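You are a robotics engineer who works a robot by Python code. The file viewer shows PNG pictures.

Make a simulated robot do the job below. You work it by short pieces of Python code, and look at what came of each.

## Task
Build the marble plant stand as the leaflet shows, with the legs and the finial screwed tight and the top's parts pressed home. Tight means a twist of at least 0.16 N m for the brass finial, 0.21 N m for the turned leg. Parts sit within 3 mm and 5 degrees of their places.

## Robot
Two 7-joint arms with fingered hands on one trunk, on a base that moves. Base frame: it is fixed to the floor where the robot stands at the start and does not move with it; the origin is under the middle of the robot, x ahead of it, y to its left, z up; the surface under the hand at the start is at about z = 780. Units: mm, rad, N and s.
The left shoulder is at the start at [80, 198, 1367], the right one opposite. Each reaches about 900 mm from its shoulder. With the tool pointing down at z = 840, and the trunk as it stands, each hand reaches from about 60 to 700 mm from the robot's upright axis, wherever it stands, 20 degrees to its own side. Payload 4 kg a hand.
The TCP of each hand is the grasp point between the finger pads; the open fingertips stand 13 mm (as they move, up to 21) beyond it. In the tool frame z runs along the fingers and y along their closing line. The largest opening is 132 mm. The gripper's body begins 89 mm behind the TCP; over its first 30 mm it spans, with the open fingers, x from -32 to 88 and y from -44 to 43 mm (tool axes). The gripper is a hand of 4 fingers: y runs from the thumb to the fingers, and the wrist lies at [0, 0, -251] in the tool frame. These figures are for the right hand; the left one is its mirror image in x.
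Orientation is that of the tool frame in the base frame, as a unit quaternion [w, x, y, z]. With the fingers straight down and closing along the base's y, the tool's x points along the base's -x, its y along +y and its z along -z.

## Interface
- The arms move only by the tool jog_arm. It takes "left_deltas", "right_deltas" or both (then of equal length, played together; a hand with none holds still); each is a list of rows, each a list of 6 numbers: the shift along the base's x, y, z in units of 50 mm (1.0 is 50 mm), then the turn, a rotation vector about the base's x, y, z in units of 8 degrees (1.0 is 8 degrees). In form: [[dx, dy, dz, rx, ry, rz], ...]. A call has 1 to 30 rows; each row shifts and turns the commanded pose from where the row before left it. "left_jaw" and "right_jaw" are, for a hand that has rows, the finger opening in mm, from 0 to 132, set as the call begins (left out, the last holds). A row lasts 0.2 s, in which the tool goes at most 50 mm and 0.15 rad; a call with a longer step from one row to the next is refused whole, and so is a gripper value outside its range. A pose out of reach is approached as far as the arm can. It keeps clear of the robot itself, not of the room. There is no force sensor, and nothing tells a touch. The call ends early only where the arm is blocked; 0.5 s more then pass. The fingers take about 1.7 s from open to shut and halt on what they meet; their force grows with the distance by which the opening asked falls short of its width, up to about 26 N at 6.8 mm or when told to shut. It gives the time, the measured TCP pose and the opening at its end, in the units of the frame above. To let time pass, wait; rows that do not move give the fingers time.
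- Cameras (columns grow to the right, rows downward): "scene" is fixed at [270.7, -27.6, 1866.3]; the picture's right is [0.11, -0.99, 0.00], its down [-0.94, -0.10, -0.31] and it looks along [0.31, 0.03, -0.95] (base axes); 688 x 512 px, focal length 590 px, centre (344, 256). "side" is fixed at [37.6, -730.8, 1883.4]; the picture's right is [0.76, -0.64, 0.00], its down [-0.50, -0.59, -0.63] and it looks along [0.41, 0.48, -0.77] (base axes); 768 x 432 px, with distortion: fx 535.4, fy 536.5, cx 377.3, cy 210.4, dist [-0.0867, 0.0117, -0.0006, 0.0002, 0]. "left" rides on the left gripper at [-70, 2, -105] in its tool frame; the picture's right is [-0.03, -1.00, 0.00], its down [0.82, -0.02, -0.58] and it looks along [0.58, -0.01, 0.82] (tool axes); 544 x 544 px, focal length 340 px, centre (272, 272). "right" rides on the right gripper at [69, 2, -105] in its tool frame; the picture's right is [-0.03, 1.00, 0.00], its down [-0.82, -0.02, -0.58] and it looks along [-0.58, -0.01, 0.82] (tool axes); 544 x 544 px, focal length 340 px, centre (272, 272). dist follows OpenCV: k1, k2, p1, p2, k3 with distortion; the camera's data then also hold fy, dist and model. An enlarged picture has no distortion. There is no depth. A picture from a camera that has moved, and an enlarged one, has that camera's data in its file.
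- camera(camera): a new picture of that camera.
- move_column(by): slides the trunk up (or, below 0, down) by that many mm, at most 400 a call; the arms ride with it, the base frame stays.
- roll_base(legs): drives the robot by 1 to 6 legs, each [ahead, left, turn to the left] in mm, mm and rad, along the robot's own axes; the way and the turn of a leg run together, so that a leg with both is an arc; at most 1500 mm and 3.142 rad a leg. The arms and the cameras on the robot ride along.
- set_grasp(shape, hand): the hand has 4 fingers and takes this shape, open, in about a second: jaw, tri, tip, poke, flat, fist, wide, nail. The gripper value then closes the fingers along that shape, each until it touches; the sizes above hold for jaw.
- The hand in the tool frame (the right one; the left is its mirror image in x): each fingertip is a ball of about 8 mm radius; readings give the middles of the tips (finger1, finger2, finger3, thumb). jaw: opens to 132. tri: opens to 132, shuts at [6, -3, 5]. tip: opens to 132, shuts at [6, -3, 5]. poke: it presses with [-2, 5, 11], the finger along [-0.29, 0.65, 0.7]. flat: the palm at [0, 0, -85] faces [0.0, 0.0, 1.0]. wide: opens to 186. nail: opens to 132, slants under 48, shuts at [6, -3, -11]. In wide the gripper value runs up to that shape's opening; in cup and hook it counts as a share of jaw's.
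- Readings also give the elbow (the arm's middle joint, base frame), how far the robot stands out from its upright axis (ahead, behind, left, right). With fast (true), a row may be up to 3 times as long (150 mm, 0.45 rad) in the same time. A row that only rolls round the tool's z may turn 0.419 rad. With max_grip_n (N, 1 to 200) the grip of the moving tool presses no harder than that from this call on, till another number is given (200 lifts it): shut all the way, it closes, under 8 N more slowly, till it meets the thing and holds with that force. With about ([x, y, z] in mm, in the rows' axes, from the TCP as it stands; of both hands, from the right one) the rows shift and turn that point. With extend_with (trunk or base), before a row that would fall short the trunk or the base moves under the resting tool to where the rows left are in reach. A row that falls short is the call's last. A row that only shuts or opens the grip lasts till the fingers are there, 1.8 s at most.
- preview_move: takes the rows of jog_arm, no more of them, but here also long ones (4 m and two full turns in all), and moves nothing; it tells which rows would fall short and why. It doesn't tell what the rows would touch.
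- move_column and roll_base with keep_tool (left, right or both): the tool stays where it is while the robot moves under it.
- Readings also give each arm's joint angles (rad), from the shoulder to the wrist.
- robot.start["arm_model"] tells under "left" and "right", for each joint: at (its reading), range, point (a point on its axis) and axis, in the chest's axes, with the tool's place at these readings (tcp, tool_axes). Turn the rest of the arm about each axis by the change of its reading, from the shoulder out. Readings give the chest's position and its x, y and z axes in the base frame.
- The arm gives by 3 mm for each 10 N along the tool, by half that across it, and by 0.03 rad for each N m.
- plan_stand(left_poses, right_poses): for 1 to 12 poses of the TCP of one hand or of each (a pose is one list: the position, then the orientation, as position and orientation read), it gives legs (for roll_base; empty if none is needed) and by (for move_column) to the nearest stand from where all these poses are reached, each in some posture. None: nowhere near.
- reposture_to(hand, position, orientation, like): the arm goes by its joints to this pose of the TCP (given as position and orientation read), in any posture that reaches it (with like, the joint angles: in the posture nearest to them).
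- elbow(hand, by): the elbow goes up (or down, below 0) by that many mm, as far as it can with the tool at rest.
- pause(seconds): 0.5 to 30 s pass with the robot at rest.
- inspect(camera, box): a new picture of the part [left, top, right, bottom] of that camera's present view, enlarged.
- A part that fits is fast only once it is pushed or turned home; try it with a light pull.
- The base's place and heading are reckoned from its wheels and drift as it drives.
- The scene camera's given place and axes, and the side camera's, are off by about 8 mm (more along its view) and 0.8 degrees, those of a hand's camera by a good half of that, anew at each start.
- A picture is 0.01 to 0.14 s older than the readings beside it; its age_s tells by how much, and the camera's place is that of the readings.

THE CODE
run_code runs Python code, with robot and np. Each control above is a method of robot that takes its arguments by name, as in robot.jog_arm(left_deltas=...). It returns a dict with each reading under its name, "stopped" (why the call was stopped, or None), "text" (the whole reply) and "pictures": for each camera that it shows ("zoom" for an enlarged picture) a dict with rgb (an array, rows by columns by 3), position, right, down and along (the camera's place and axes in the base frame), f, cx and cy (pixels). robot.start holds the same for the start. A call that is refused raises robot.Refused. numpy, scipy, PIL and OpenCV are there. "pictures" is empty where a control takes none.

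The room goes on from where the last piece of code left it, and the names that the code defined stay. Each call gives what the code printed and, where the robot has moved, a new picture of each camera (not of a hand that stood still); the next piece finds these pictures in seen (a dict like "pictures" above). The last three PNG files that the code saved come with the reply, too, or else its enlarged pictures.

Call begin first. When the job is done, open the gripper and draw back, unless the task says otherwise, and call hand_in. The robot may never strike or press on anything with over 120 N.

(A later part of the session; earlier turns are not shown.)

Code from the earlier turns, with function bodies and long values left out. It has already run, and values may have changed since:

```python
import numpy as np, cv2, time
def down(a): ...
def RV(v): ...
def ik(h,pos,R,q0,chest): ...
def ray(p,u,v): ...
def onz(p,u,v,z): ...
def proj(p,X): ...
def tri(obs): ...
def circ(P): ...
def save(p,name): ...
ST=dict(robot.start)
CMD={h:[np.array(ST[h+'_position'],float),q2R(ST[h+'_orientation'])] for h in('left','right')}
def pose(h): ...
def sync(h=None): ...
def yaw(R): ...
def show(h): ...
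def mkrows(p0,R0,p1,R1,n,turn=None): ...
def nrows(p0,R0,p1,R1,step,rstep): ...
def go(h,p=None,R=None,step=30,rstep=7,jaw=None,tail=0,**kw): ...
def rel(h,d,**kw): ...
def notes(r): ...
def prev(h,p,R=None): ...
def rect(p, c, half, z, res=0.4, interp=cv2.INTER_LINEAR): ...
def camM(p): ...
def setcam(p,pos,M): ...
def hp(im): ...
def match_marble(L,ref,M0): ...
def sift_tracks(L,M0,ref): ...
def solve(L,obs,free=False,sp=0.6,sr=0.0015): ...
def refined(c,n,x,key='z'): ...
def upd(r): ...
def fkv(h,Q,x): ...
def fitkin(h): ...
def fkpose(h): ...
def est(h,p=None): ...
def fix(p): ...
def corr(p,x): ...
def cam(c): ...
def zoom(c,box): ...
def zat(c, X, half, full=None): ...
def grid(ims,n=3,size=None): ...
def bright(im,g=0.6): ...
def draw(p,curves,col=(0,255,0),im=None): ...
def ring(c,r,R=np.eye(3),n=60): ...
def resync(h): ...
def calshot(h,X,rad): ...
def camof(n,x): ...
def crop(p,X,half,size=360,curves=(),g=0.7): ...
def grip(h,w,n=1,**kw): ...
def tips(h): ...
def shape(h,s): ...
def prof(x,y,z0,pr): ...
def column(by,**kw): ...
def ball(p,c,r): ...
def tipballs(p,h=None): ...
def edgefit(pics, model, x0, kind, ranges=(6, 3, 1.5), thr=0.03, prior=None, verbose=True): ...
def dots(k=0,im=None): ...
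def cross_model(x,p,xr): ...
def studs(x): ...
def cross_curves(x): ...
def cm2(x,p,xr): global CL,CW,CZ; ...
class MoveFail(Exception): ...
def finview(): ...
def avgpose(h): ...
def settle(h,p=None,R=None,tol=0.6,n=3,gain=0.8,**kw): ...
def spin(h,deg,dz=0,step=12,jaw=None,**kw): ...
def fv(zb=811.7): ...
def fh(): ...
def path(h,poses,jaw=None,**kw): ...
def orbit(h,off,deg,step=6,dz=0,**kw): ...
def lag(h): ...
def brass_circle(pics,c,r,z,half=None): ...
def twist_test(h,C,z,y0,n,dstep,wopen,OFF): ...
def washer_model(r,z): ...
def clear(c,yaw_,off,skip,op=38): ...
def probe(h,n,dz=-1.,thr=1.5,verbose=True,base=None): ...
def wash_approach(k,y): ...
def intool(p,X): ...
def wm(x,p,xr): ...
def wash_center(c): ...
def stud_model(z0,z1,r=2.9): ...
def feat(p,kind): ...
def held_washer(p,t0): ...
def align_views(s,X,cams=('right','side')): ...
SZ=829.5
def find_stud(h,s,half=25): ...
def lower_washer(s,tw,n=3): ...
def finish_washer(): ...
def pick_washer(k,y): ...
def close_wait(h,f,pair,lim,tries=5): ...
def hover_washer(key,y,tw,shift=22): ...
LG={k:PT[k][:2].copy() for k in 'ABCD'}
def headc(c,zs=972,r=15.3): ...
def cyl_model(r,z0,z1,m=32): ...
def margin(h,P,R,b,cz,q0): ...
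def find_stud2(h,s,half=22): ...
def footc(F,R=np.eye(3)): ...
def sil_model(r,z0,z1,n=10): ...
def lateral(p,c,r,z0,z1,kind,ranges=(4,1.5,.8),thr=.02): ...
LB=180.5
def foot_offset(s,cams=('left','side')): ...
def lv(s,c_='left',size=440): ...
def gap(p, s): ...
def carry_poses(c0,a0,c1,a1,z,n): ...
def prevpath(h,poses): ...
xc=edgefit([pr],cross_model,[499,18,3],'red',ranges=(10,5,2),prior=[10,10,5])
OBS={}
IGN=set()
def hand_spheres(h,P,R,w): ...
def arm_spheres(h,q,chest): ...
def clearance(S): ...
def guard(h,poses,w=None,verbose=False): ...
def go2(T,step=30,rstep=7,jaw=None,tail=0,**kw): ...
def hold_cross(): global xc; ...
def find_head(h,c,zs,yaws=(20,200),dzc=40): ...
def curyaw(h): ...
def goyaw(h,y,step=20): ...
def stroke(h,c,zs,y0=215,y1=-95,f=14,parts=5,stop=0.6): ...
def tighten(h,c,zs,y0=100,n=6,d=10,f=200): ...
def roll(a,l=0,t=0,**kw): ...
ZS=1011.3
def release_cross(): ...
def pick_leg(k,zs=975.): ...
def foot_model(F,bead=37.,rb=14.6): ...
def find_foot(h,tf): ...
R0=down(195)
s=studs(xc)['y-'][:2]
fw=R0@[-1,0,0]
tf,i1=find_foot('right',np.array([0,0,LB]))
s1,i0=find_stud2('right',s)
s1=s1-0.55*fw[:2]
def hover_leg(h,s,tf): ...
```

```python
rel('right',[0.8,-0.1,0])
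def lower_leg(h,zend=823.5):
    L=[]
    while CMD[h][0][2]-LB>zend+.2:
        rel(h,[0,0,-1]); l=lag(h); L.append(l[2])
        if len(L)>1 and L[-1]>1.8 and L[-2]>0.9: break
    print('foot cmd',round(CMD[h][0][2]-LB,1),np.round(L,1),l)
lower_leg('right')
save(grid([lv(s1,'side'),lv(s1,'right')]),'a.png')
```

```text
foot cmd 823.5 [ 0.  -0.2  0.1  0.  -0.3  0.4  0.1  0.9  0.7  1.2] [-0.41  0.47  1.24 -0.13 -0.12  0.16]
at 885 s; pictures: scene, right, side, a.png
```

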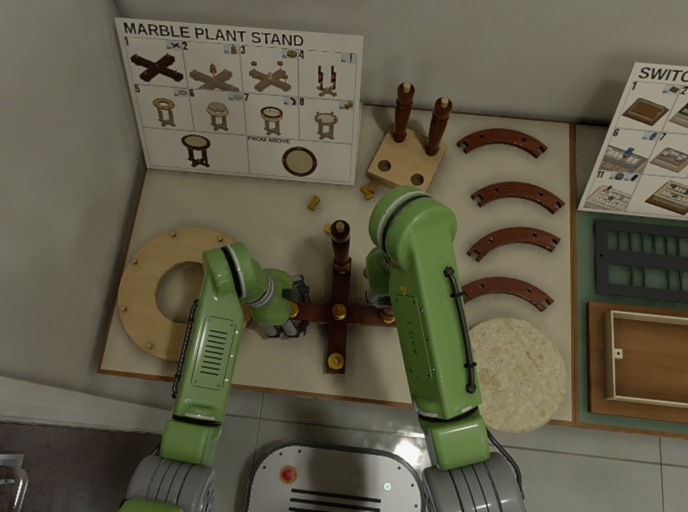

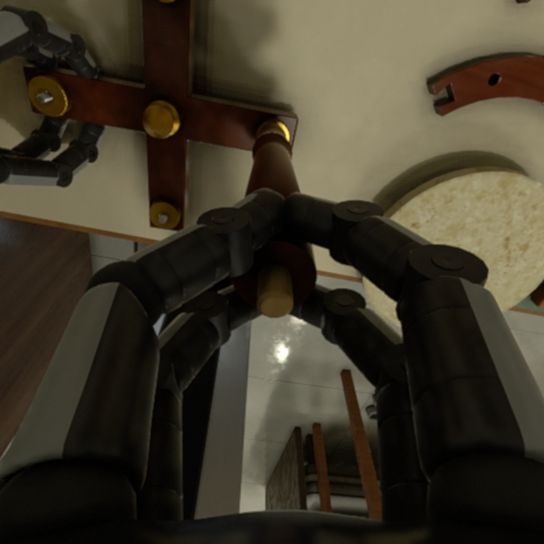

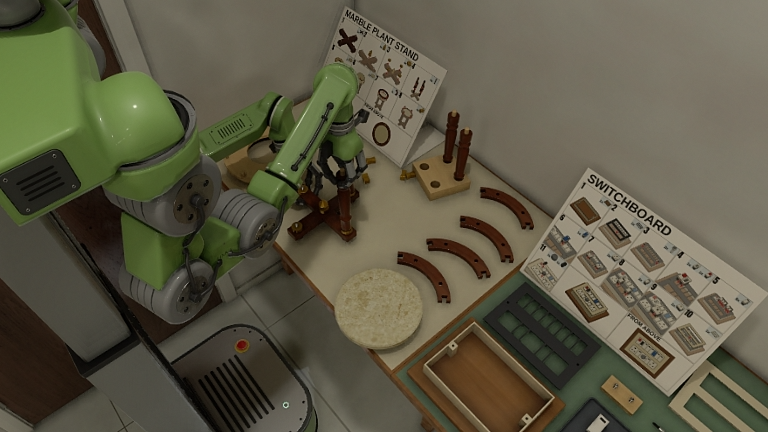

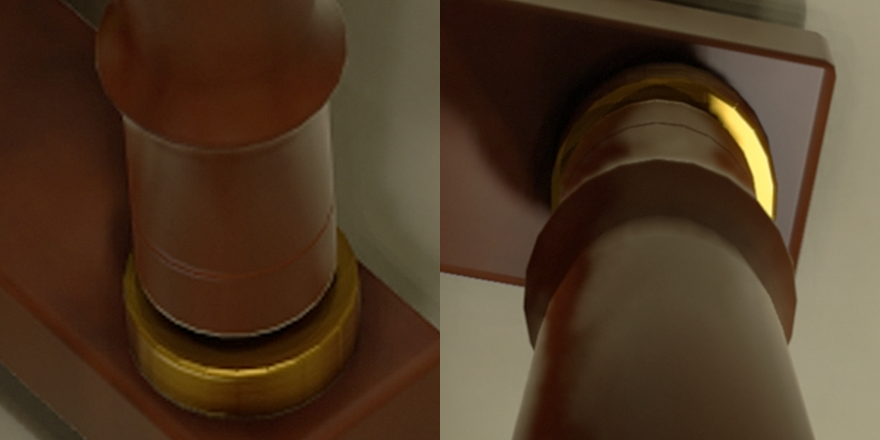

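```python
def turn_down(h,deg,parts=5,stop=0.5):
    L=[];A=[];l0=lag(h)[5]; o='left' if h=='right' else 'right'; seated=False
    for k in range(parts):
        spin(h,-deg/parts,-deg/360/parts); L.append(lag(h)); T_=tips(h)[:,1]; A.append((T_[0]-T_[2])-(T_[1]-T_[3]))
        base=min([l0+.15]+[np.median([l[5] for l in L])])
        if L[-1][5]-base>stop: seated=True; break
    print('l0 %.2f'%l0,'yawlags',np.array(L)[:,5],'asym',np.array(A).round(),'end',L[-1][:3],'other',lag(o)[[0,1,2,5]],'SEATED' if seated else '')
    grip(h,32,n=1,max_grip_n=200); return seated
def stroke(h,c,zs,y0,y1,f=14):
    goyaw(h,y0+10); settle(h,np.r_[c,zs-7.5],down(y0+10),step=8,n=2); spin(h,-10)
    grip(h,0,n=3,max_grip_n=f); return turn_down(h,y0-y1)
def rehead(h,c,zs):
    z=zat(h,[*c,zs+5],35); return edgefit([z],cyl_model(6,zs,zs+13.5),c,'light',ranges=(4,2,1),thr=.05,verbose=False)
turn_down('right',295); zs=ZS+3.5; c=s1.copy(); ims=[lv(c,'side',300)]
c1=rehead('right',c,zs); goyaw('right',80); c2=rehead('right',c,zs); c=(c1+c2)/2; print(c1,c2)
for k in range(6):
    st=stroke('right',c,zs,190,-105); zs=max(ZS,zs-.8); ims.append(lv(c,'side',300))
    if st: break
print(ST['right_joint angles'],ST['right_elbow'])
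save(grid(ims,4),'a.png')
```

```text
l0 0.16 yawlags [-0.11  0.13 -0.27 -0.11 -0.15] asym [7. 7. 7. 7. 7.] end [-0.95  0.14  1.84] other [-1.17  0.58 -0.31 -0.07] 
[504.15 -65.52] [505.16 -65.81]
l0 0.00 yawlags [ 0.01 -0.21 -0.   -0.13 -0.15] asym [2. 2. 3. 2. 3.] end [-0.12  0.75  1.05] other [ 0.56  0.29  0.86 -0.03] 
l0 0.16 yawlags [ 0.09  0.22  0.08  0.16 -0.04] asym [2. 2. 3. 2. 2.] end [ 0.24 -0.01  0.19] other [-0.16  0.52  0.42  0.08] 
l0 -0.24 yawlags [-0.27 -0.12 -0.42 -0.18 -0.34] asym [1. 1. 0. 1. 2.] end [-0.    0.55 -1.18] other [0.1  0.92 0.13 0.08] 
l0 0.10 yawlags [ 0.09  0.24 -0.    0.23  0.39] asym [-1. -1. -1. -1. -1.] end [0.56 0.84 1.17] other [0.14 0.2  0.38 0.03] 
l0 0.00 yawlags [0.6  0.98] asym [ 1. -0.] end [-0.55 -0.81 -0.13] other [ 0.09  0.55  0.83 -0.38] SEATED
[-0.333, -0.272, 1.197, 1.108, 1.929, 2.77, -0.564] [230.1, -163.8, 1151.9]
at 976 s; pictures: scene, right, side, a.png
```

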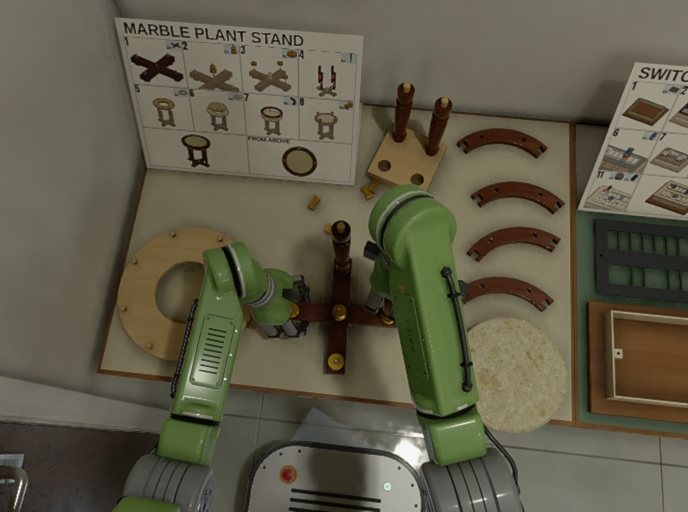

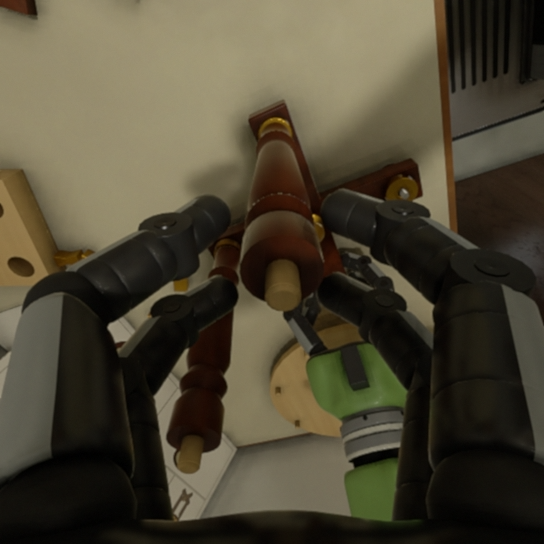

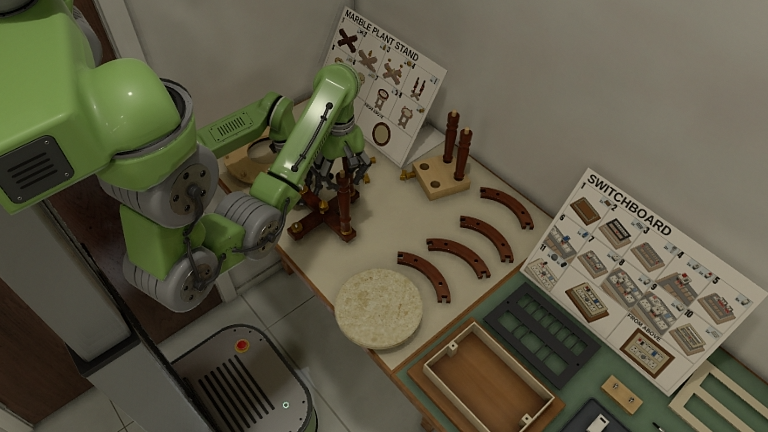

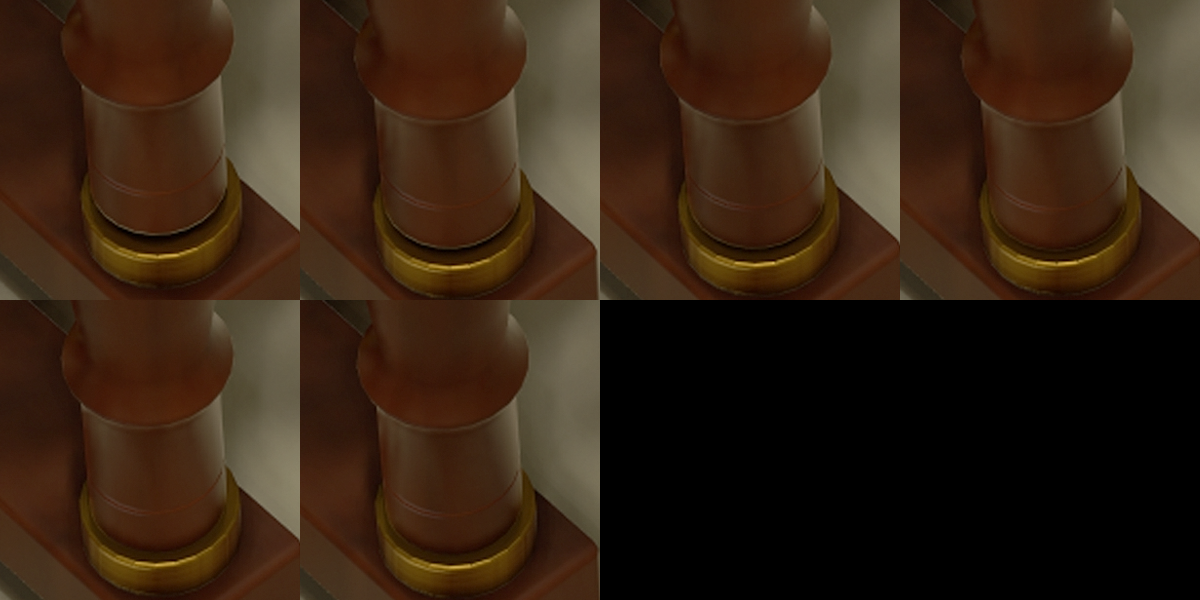

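```python
c=(c+rehead('right',c,ZS))/2
M=tighten('right',c,ZS,y0=60,n=3,d=5,f=20)
rel('right',[0,0,45],step=12); OBS['y-']=(*c,15.5,812,1026); HD={'y-':c.copy()}; release_cross()
go('right',[540,-150,1065],down(20)); roll(180)
LG['A']=LG['A']+[-1,3]; i0=pick_leg('A'); save(i0,'a.png'); print(ST['right_elbow'],ST['chest position'])
```

```text
[ 0.71 -0.36 -0.32  0.06 -0.06  0.26] M 0.15 [ 9.9  6.  -5.  -9.5] other [ 0.58 -0.84  0.62 -0.06  0.1  -0.01]
[ 0.22  0.46 -0.12  0.15 -0.14  1.13] M 0.66 [ 8.   6.  -5.  -6.3] other [ 1.26 -0.47  1.26 -0.04  0.08 -0.11]
[-0.5   2.88 -0.51  0.48 -0.04  1.24] M 0.72 [ 8.   6.  -5.  -6.3] other [ 0.78 -0.58  1.25 -0.04  0.14 -0.32]
base [225.6, 2.4, 0.003] []
fit [ 846.25 -120.01    1.37] n [32, 32] of 32 med 0.17 inl 0.78
fit [ 847.14 -120.51] n [17] of 32 med 0.10 inl 0.94
zs 976.3689841023414 in tool [-0.37 -0.97 -7.53]
5.1 [[18.3, 8.2, 3.9], [-19.0, 10.2, 4.4], [-17.9, -8.6, 4.3], [19.3, -5.0, 3.8]] [-0.42  1.31 -0.79  0.11 -0.02  0.05]
4.2 [[18.3, 8.2, 3.9], [-17.9, 9.5, 2.5], [-17.9, -8.6, 4.3], [19.8, -4.0, 3.3]] [-0.26  0.36 -1.02  0.1  -0.08 -0.01]
[553.9, -162.3, 1191.8] [228.5, -0.5, 1389.6]
at 1018 s; pictures: scene, right, left, side, a.png
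```

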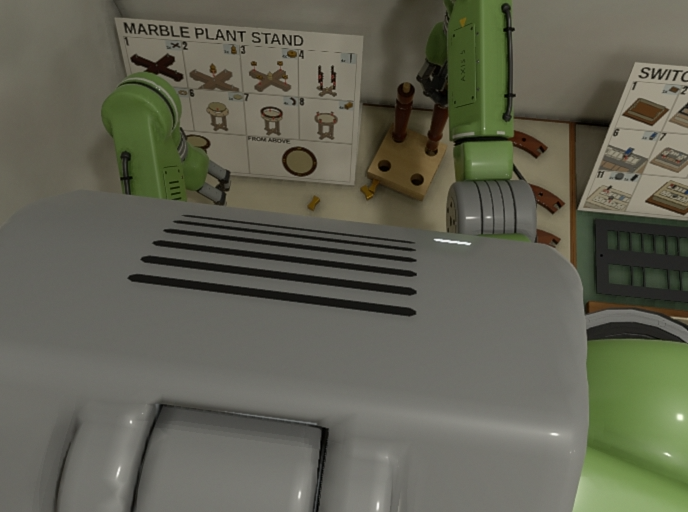

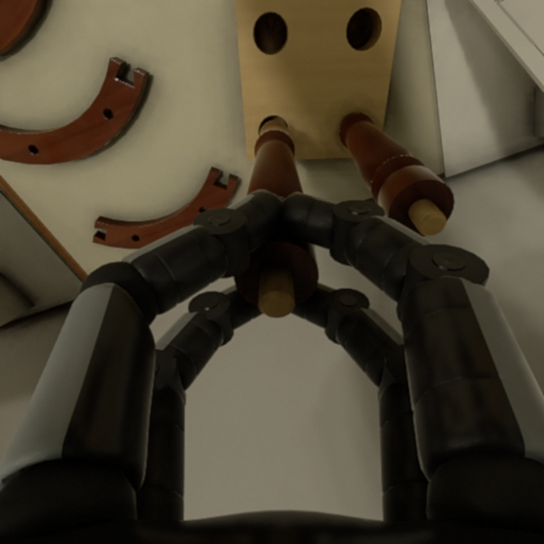

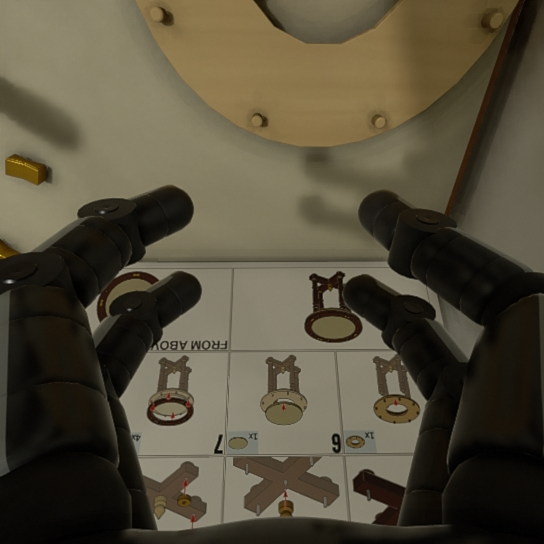

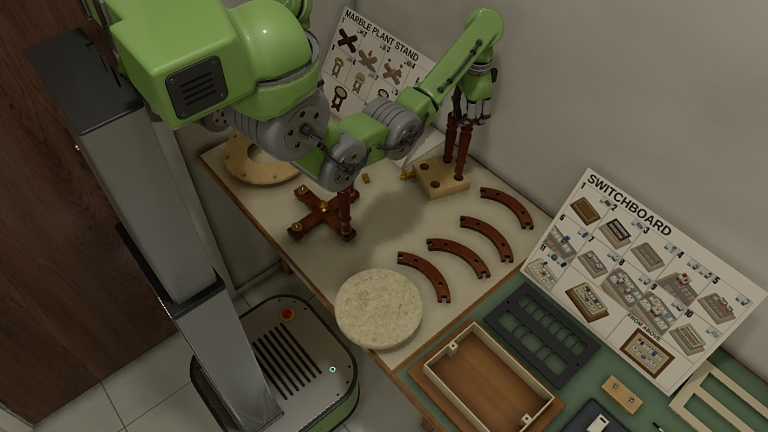

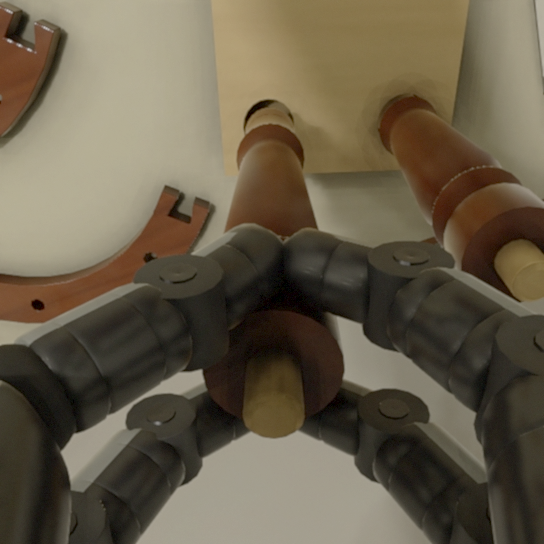

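```python
go('right',[760,-160,1032],None,step=15); roll(-222)
goyaw('right',100,step=12)
go('right',[425,-140,1025],None,step=15); go('right',[400,-15,1022],None,step=15)
hold_cross()
goyaw('right',200,step=12); R0=down(200); s=studs(xc)['x-'][:2]; fw=R0@[-1,0,0]
print(prev('right',np.r_[s+33*fw[:2],SZ+8+LB]),ST['chest position'])
settle('right',np.r_[s+33*fw[:2],SZ+8+LB],R0,step=10)
tf,i1=find_foot('right',np.array([0,0,LB])); s1,i0=find_stud2('right',s); show('right')
save(grid([i0,i1]),'a.png')
```

```text
base [5.2, -1.1, 0.013] []
fit [499.26  22.5    3.19] n [85] of 114 med 0.36 inl 0.59
30.8 [[-17.9, 22.0, 3.8], [17.9, 22.0, 4.4], [17.8, -22.1, 3.7], [-18.3, -22.5, 4.4]] [-0.05 -0.71 -1.44 -0.29 -0.03  0.04]
/1 every row is in reach [9.0, -1.5, 1367.1]
fit [385.35   3.57] n [31] of 31 med 0.07 inl 0.85
foot in tool [  1.16   1.98 180.5 ]
fit [409.82  15.87] n [25] of 25 med 0.17 inl 1.00
right pos [ 383.1    4.1 1018.9] yaw -160.3 zax [0.003, 0.005, -1.0] err [-0.12 -0.52  0.9 ] rot err(deg) [ 0.27 -0.19 -0.3 ] w 3.9 q [-0.597, -0.611, 1.616, 1.023, 1.972, 2.721, -2.475]
at 1046 s; pictures: scene, right, left, side, a.png
```

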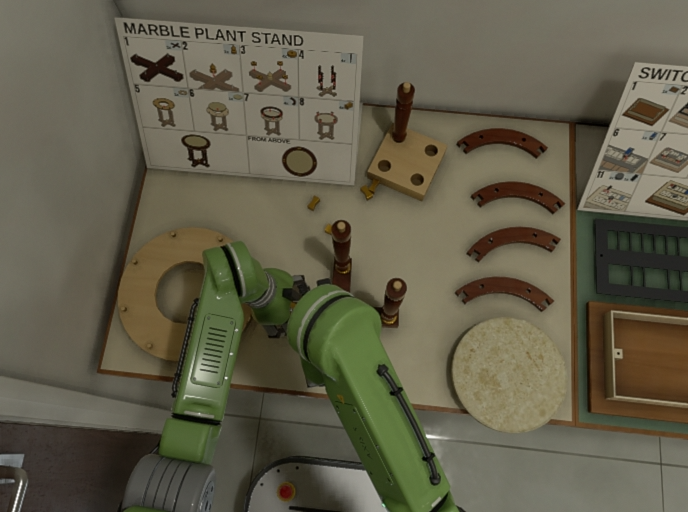

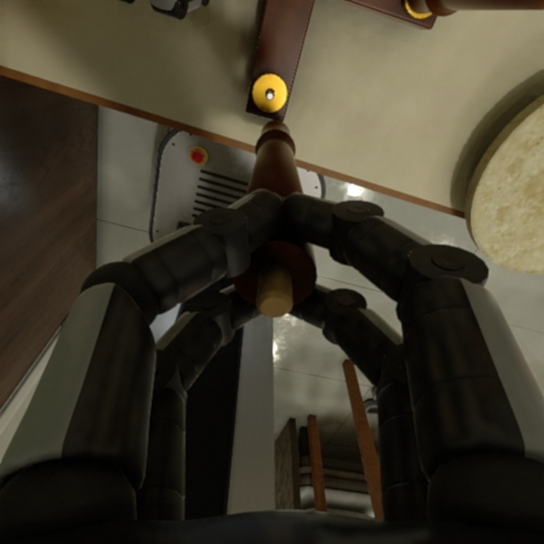

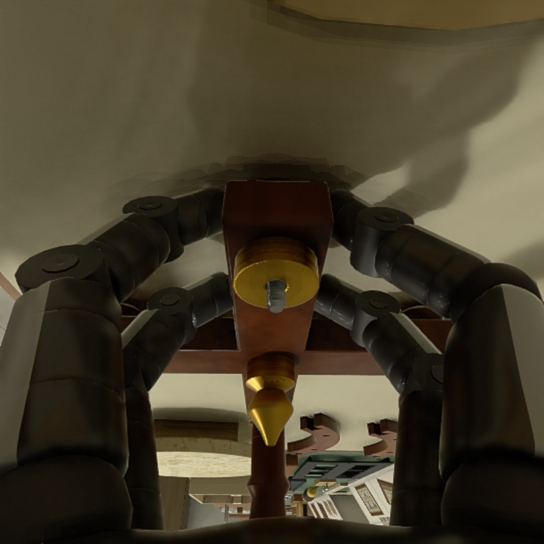

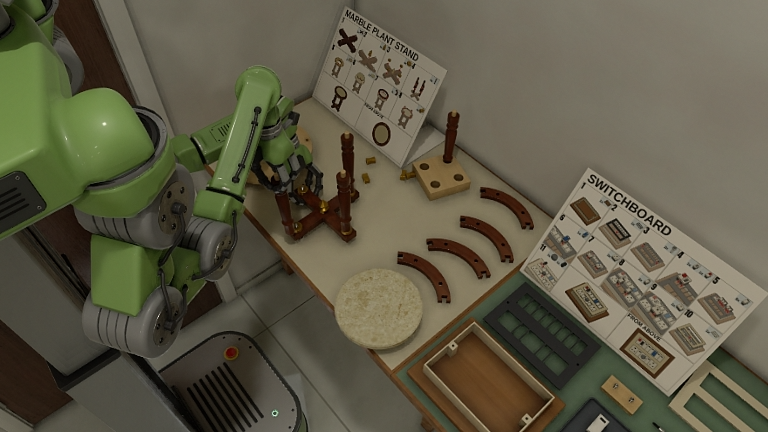

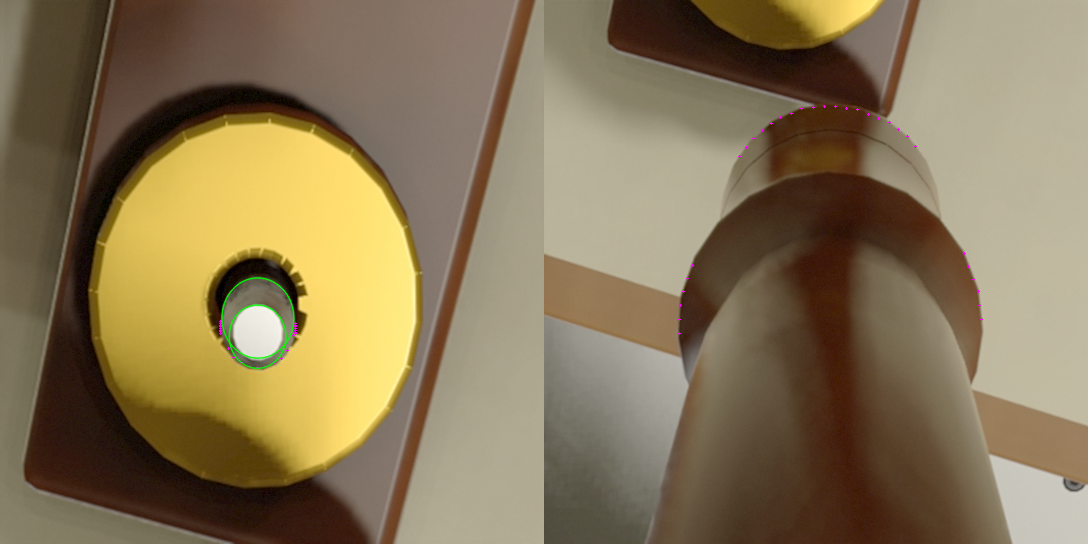

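```python
s1=s1-0.9*fw[:2]
hover_leg('right',s1,tf)
save(grid([lv(s1,'side'),lv(s1,'right')]),'a.png')
```

```text
foot err [0.95 0.62] tilt [1.05 0.69]
foot err [0.27 0.22] tilt [0.98 0.63]
at 1048 s; pictures: scene, right, side, a.png
```

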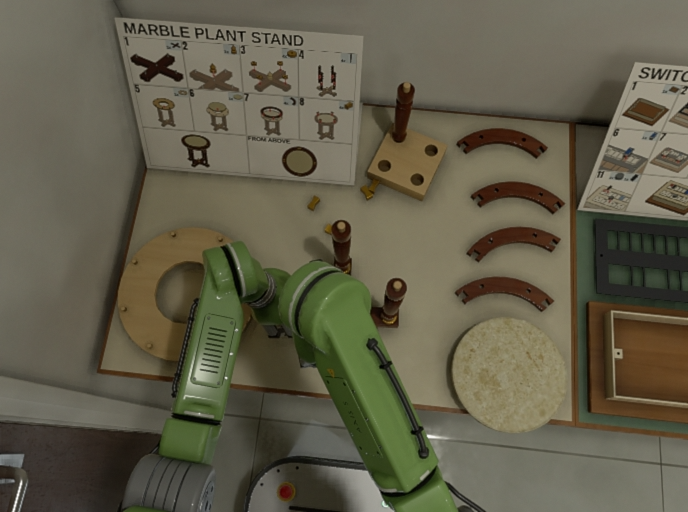

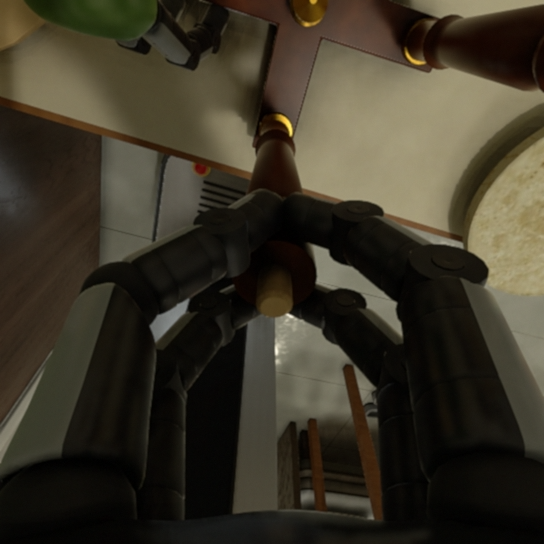

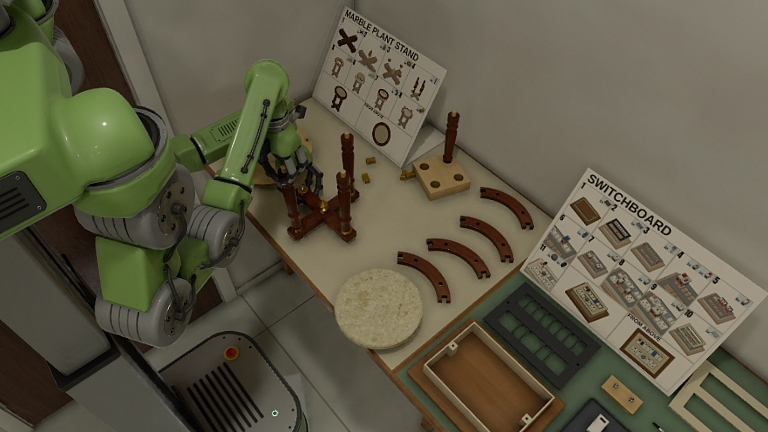

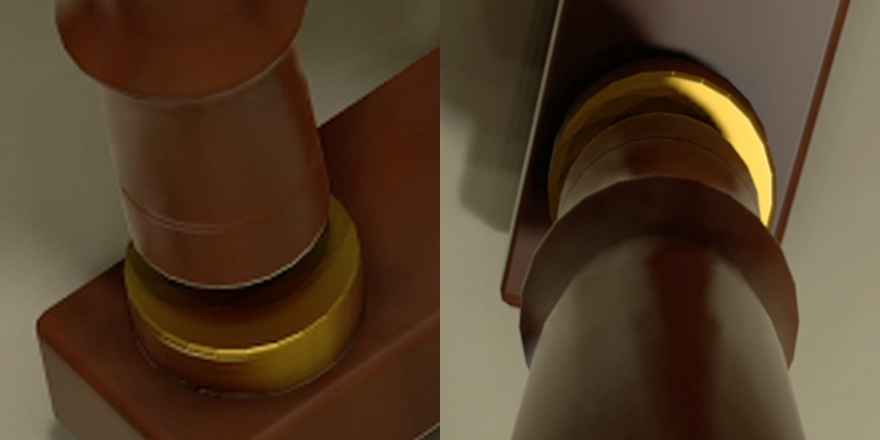

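```python
rel('right',[-0.3,0,0]); lower_leg('right')
print(robot.preview_move(right_deltas=[[0,0,0,0,0,-12/8]]*25)['text'].split('\n')[0])
save(grid([lv(s1,'side'),lv(s1,'right')]),'a.png')
```

```text
foot cmd 823.5 [ 0.4 -1.5 -0.3  0.1  0.1 -1.4 -0.4  0.6  1.7  2.6] [-0.48  0.41  2.61  0.16 -0.16  0.12]
every row is in reach
at 1053 s; pictures: scene, right, side, a.png
```

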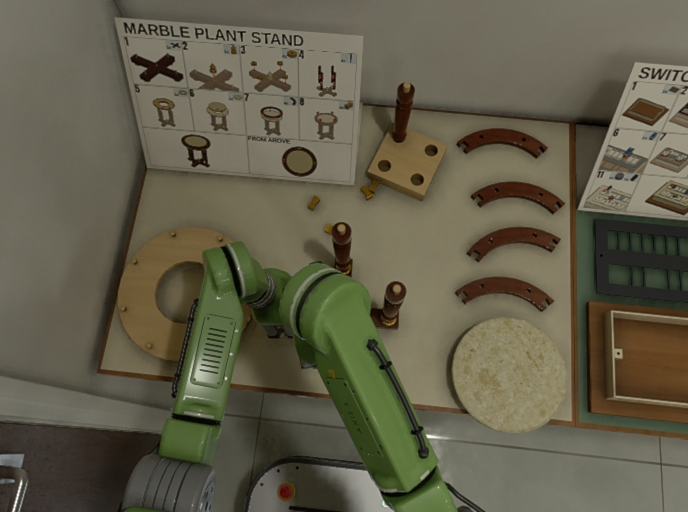

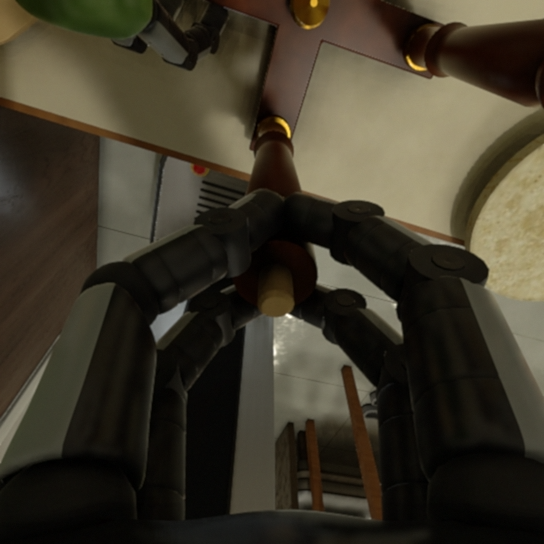

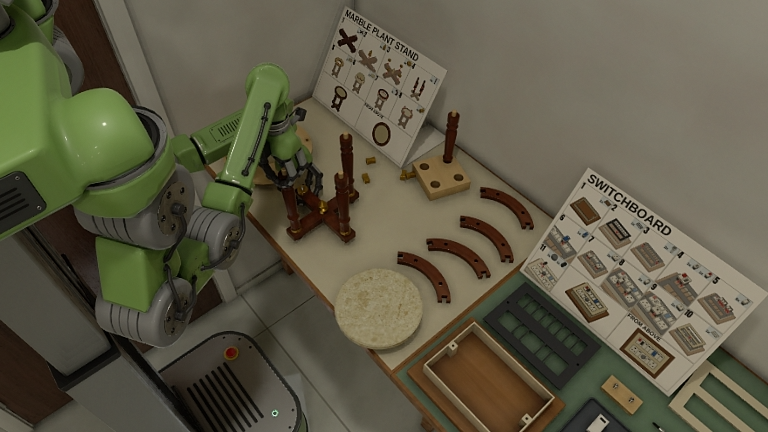

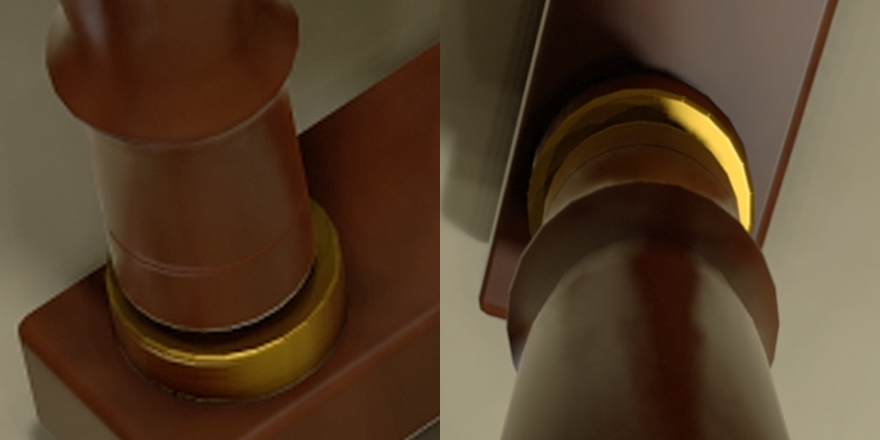

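```python
rel('right',[0.8,0.8,0.7])
turn_down('right',290); zs=ZS+3.5; c=s1.copy(); ims=[lv(c,'side',300)]
c1=rehead('right',c,zs); goyaw('right',90); c2=rehead('right',c,zs); c=(c1+c2)/2; print(c1,c2)
for k in range(6):
    st=stroke('right',c,zs,205,-90); zs=max(ZS,zs-.8); ims.append(lv(c,'side',300))
    if st: break
print(ST['right_joint angles'],ST['right_elbow'])
save(grid(ims,4),'a.png')
```

```text
l0 0.15 yawlags [ 0.05 -0.24  0.04 -0.1  -0.37] asym [5. 7. 7. 7. 7.] end [ 1.61 -1.11  0.9 ] other [ 0.26 -0.9  -0.86 -0.25] 
[410.85  17.87] [410.19  16.91]
l0 -0.04 yawlags [ 0.13 -0.    0.02 -0.03 -0.21] asym [2. 2. 1. 1. 1.] end [0.21 0.97 0.94] other [-0.19 -0.56  0.16 -0.16] 
l0 -0.27 yawlags [-0.28 -0.04 -0.03 -0.12  0.05] asym [3. 3. 3. 3. 3.] end [0.26 1.18 1.54] other [-0.1  -0.73  1.03 -0.29] 
l0 -0.05 yawlags [-0.29 -0.18 -0.18 -0.24 -0.25] asym [2. 5. 5. 5. 5.] end [ 1.54 -0.44  0.53] other [ 1.   -0.21 -0.07 -0.05] 
l0 -0.19 yawlags [-0.18 -0.27  0.02 -0.01  0.07] asym [ 1. -1. -2. -2.  0.] end [-1.02 -0.18  0.77] other [-0.07  0.06 -0.06 -0.16] 
l0 -0.01 yawlags [0.39 1.19] asym [1. 0.] end [-1.21  0.94  0.89] other [ 0.1  -0.95  0.34 -0.5 ] SEATED
[-0.583, -0.34, 1.255, 1.117, 1.929, 2.772, -0.565] [168.8, -146.6, 1153.8]
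at 1142 s; pictures: scene, right, side, a.png
```

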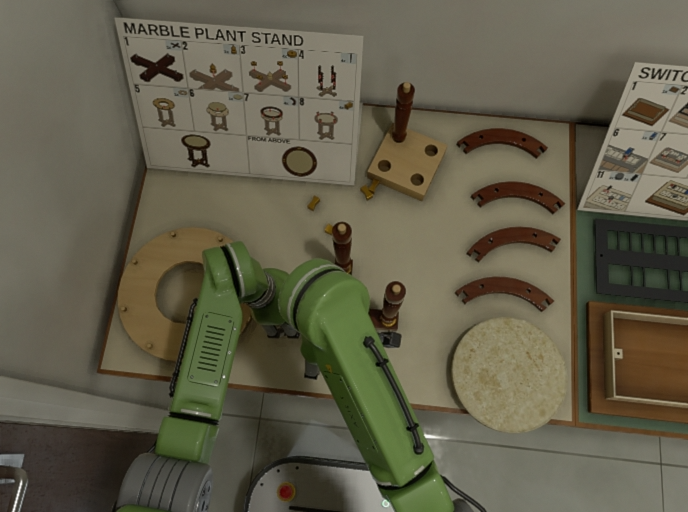

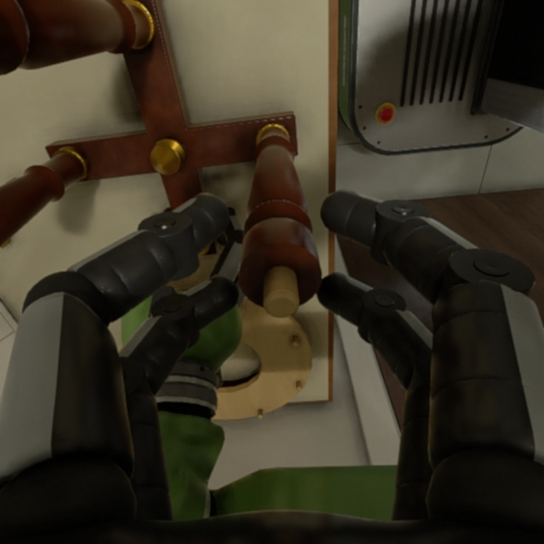

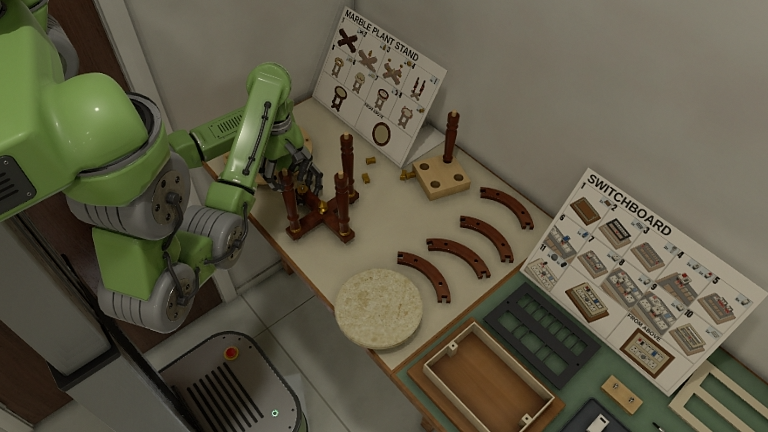

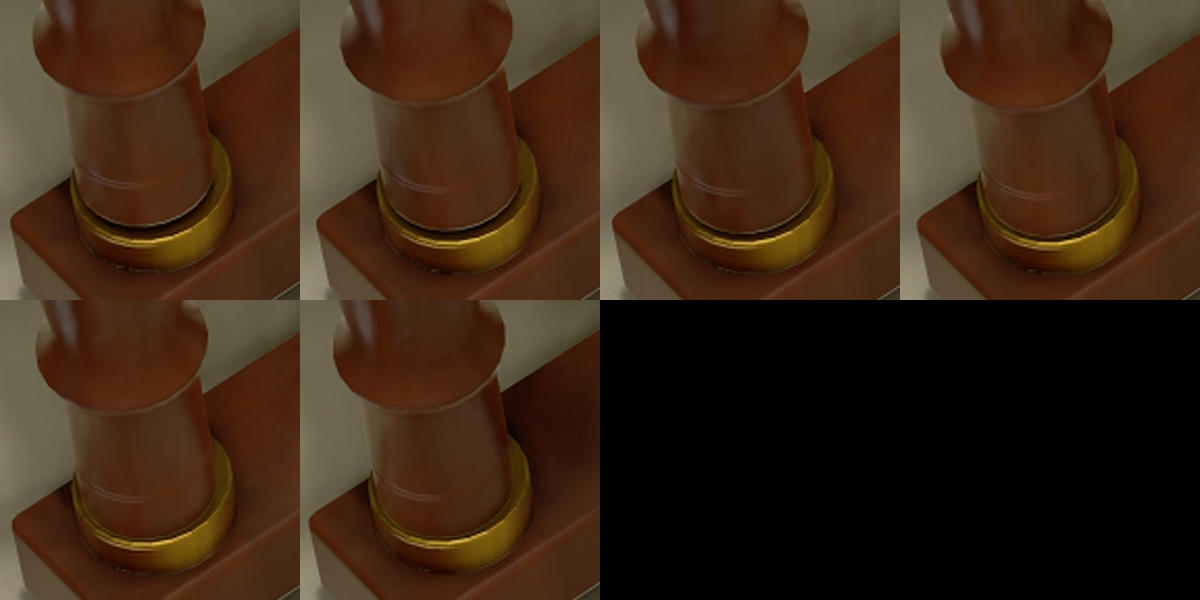

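```python
import inspect as _i
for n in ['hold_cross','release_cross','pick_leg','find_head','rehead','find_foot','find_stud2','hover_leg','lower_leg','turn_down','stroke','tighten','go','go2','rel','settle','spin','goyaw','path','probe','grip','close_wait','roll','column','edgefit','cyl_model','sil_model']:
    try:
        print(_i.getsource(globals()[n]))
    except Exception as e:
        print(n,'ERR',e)
show('right'); show('left'); print(OBS, IGN, c, HD, LG, xc)
```

```text
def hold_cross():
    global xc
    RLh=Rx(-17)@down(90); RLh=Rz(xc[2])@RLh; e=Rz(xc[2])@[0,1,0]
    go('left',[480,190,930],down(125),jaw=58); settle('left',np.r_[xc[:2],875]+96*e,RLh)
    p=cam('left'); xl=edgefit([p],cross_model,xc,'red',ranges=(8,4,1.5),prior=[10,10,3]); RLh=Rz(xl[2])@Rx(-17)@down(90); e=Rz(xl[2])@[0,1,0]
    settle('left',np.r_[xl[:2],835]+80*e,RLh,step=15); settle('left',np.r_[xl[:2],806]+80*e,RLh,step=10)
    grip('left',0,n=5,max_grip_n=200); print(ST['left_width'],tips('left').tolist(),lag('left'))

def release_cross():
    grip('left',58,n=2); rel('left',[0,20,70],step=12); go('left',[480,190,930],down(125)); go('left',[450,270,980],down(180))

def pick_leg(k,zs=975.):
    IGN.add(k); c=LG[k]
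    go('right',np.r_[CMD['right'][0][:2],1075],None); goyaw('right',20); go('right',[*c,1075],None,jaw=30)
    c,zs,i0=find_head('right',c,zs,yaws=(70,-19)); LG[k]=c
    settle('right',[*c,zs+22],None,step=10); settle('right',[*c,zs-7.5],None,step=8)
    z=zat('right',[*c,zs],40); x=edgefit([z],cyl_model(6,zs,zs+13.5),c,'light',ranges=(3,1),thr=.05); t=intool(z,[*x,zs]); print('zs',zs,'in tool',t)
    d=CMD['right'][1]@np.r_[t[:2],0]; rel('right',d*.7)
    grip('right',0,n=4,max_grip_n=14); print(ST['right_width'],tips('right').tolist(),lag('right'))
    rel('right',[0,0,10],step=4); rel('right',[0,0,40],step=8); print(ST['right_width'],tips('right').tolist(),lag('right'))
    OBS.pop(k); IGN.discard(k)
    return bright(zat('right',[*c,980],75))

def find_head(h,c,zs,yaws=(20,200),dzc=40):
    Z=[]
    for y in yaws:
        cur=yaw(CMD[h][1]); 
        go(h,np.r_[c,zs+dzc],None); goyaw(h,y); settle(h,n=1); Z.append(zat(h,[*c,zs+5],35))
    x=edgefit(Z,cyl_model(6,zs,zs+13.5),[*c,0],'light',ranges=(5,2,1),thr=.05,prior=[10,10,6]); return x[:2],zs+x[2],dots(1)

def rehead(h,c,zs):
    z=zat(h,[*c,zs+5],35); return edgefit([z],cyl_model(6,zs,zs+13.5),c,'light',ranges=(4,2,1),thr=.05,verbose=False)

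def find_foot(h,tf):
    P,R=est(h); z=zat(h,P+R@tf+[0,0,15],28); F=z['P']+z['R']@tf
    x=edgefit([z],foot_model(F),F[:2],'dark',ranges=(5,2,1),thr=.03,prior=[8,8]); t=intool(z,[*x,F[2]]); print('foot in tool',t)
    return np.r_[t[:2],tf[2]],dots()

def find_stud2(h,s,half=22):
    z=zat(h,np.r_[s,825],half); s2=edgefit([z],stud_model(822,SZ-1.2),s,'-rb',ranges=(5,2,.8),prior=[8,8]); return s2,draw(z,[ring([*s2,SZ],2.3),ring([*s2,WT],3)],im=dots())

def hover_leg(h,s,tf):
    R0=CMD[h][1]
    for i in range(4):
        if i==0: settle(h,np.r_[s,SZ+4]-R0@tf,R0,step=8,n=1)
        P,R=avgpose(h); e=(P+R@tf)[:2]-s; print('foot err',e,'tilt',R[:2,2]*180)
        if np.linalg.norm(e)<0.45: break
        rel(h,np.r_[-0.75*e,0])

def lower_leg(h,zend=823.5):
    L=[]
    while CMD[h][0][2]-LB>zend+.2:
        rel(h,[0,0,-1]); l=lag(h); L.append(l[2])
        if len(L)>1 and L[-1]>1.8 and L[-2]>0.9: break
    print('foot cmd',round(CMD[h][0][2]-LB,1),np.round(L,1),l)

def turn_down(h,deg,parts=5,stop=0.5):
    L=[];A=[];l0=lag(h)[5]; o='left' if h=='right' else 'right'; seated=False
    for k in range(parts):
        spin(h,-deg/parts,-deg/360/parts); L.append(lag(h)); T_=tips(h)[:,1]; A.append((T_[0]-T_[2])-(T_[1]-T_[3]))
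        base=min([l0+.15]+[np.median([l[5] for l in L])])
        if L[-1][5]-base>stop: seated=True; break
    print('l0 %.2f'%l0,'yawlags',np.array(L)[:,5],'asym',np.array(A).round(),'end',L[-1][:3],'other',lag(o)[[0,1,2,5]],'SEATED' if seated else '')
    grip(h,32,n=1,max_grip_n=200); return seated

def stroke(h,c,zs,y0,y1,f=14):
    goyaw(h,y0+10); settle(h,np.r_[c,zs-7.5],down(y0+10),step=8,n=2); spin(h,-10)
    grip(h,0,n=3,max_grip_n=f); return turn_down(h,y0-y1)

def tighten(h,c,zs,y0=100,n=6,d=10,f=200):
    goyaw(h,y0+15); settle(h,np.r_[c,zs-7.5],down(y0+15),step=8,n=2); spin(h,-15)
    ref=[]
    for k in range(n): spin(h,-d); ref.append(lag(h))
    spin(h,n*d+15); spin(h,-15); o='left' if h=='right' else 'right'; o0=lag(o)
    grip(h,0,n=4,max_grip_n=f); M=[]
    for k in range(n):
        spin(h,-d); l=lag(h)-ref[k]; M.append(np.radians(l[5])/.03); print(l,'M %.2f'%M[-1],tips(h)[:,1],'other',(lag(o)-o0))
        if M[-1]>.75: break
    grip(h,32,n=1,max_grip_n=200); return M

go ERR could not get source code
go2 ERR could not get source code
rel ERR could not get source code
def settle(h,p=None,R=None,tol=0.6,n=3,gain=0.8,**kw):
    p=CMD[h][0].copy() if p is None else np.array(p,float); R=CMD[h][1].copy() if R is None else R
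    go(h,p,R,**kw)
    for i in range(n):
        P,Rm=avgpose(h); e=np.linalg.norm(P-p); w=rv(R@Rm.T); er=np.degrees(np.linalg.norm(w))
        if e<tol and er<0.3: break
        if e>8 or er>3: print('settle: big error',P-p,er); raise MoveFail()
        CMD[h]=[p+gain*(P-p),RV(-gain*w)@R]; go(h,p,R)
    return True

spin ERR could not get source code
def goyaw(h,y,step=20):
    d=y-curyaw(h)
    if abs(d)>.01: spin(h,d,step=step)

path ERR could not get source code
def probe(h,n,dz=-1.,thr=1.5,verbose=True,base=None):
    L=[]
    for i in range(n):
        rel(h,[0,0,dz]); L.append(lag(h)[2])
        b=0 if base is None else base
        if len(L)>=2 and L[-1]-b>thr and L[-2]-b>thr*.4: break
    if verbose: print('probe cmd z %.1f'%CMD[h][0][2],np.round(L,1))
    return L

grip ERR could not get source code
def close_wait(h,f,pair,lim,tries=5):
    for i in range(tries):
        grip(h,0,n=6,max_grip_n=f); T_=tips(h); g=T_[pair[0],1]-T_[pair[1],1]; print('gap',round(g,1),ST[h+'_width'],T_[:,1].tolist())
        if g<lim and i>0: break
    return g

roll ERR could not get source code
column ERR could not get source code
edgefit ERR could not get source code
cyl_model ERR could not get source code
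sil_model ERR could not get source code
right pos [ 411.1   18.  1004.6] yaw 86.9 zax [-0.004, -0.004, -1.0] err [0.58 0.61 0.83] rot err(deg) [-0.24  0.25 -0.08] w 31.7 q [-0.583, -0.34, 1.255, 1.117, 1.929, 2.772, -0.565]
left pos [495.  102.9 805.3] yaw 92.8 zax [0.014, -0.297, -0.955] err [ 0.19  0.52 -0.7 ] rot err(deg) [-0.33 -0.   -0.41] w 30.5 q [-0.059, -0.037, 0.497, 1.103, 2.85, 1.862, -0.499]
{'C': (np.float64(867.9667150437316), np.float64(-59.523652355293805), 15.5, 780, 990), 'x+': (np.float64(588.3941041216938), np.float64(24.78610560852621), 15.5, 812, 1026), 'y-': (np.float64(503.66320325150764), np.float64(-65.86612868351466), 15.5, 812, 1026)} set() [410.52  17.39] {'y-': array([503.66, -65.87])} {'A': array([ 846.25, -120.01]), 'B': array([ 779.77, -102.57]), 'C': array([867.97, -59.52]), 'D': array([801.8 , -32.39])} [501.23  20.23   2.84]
at 1142 s; pictures: none, as the robot has not moved
```

```python
IGN.add('x-'); rel('right',[0,0,45],step=12); IGN.discard('x-')
OBS['x-']=(*c,15.5,812,1026); HD['x-']=c.copy(); HD['x+']=np.array(OBS['x+'][:2])
release_cross()
show('right'); show('left')
```

```text
right pos [ 410.6   16.3 1048.8] yaw 86.9 zax [-0.004, -0.004, -1.0] err [ 0.08 -1.09  0.03] rot err(deg) [-0.24  0.25 -0.08] w 31.7 q [-0.579, -0.401, 1.508, 0.942, 1.864, 2.84, -0.632]
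left pos [450.2 270.3 978.6] yaw 179.8 zax [0.004, -0.004, -1.0] err [ 0.2  0.3 -1.4] rot err(deg) [-0.23 -0.23 -0.23] w 58.1 q [0.194, -0.328, 1.038, 1.325, 1.953, 2.752, 0.169]
at 1151 s; pictures: scene, right, left, side
```

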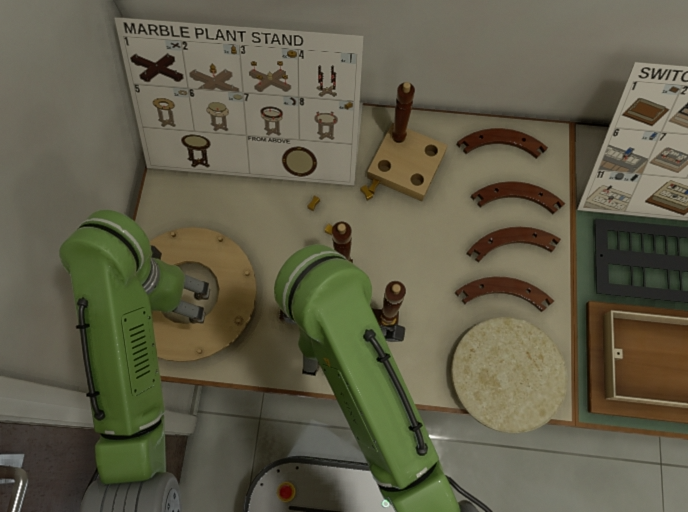

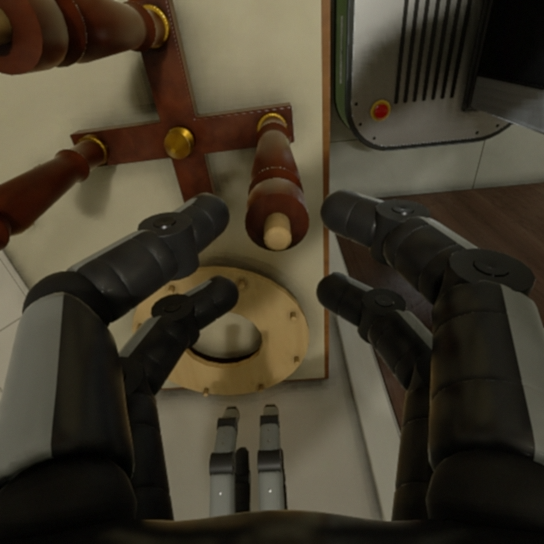

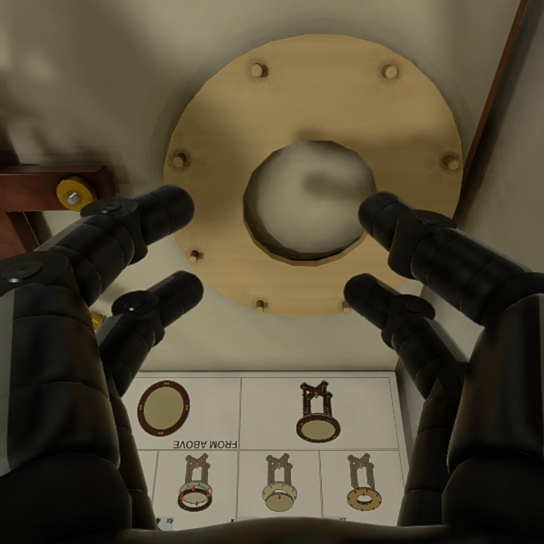

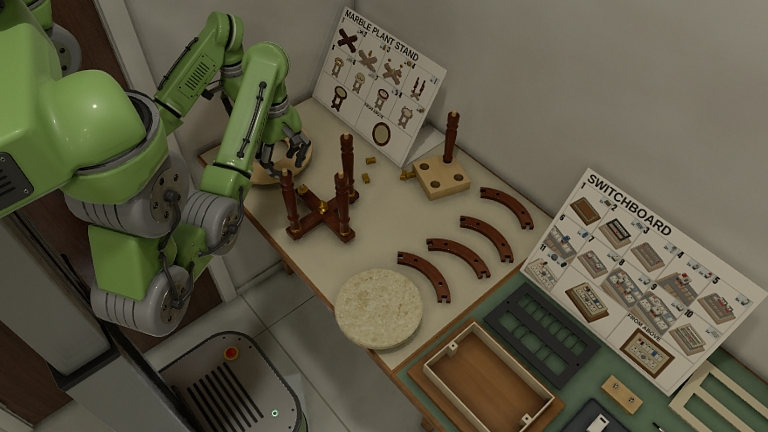

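```python
go('right',[450,-60,1060],None); go('right',[540,-180,1075],None); goyaw('right',20)
go('left',[420,280,1000],down(180))
roll(220)
show('right'); show('left')
LG['C']=LG['C']+[-1,4]
im=pick_leg('C'); save(im,'a.png'); print(LG['C'])
```

```text
base [231.2, 0.4, 0.014] []
right pos [ 764.7 -177.2 1075.4] yaw 20.4 zax [-0.008, -0.003, -1.0] err [-0.32 -0.65  1.05] rot err(deg) [-0.03  0.09  0.02] w 31.7 q [-0.031, -0.038, 1.361, 0.74, 1.824, 2.882, -0.056]
left pos [644.1 282.4 998.7] yaw -179.9 zax [0.0, -0.004, -1.0] err [ 0.21 -0.58  0.15] rot err(deg) [0.02 0.09 0.03] w 58.1 q [0.234, -0.503, 1.229, 1.332, 1.88, 2.831, 0.059]
fit [869.11 -51.58   1.89] n [31, 32] of 32 med 0.14 inl 1.00
fit [868.87 -51.17] n [17] of 32 med 0.09 inl 1.00
zs 976.8943964393281 in tool [-0.15  0.47 -7.55]
2.2 [[18.2, 6.5, 4.0], [-18.1, 8.0, 4.1], [-17.8, -11.1, 5.0], [20.2, -5.0, 4.7]] [-0.86 -0.42 -0.92  0.03  0.15  0.01]
1.3 [[18.2, 6.5, 4.0], [-18.1, 8.0, 4.1], [-18.1, -10.1, 4.7], [20.2, -5.0, 4.7]] [ 0.27 -0.14 -0.81  0.05  0.07  0.03]
[869.11 -51.58]
at 1178 s; pictures: scene, right, left, side, a.png
```

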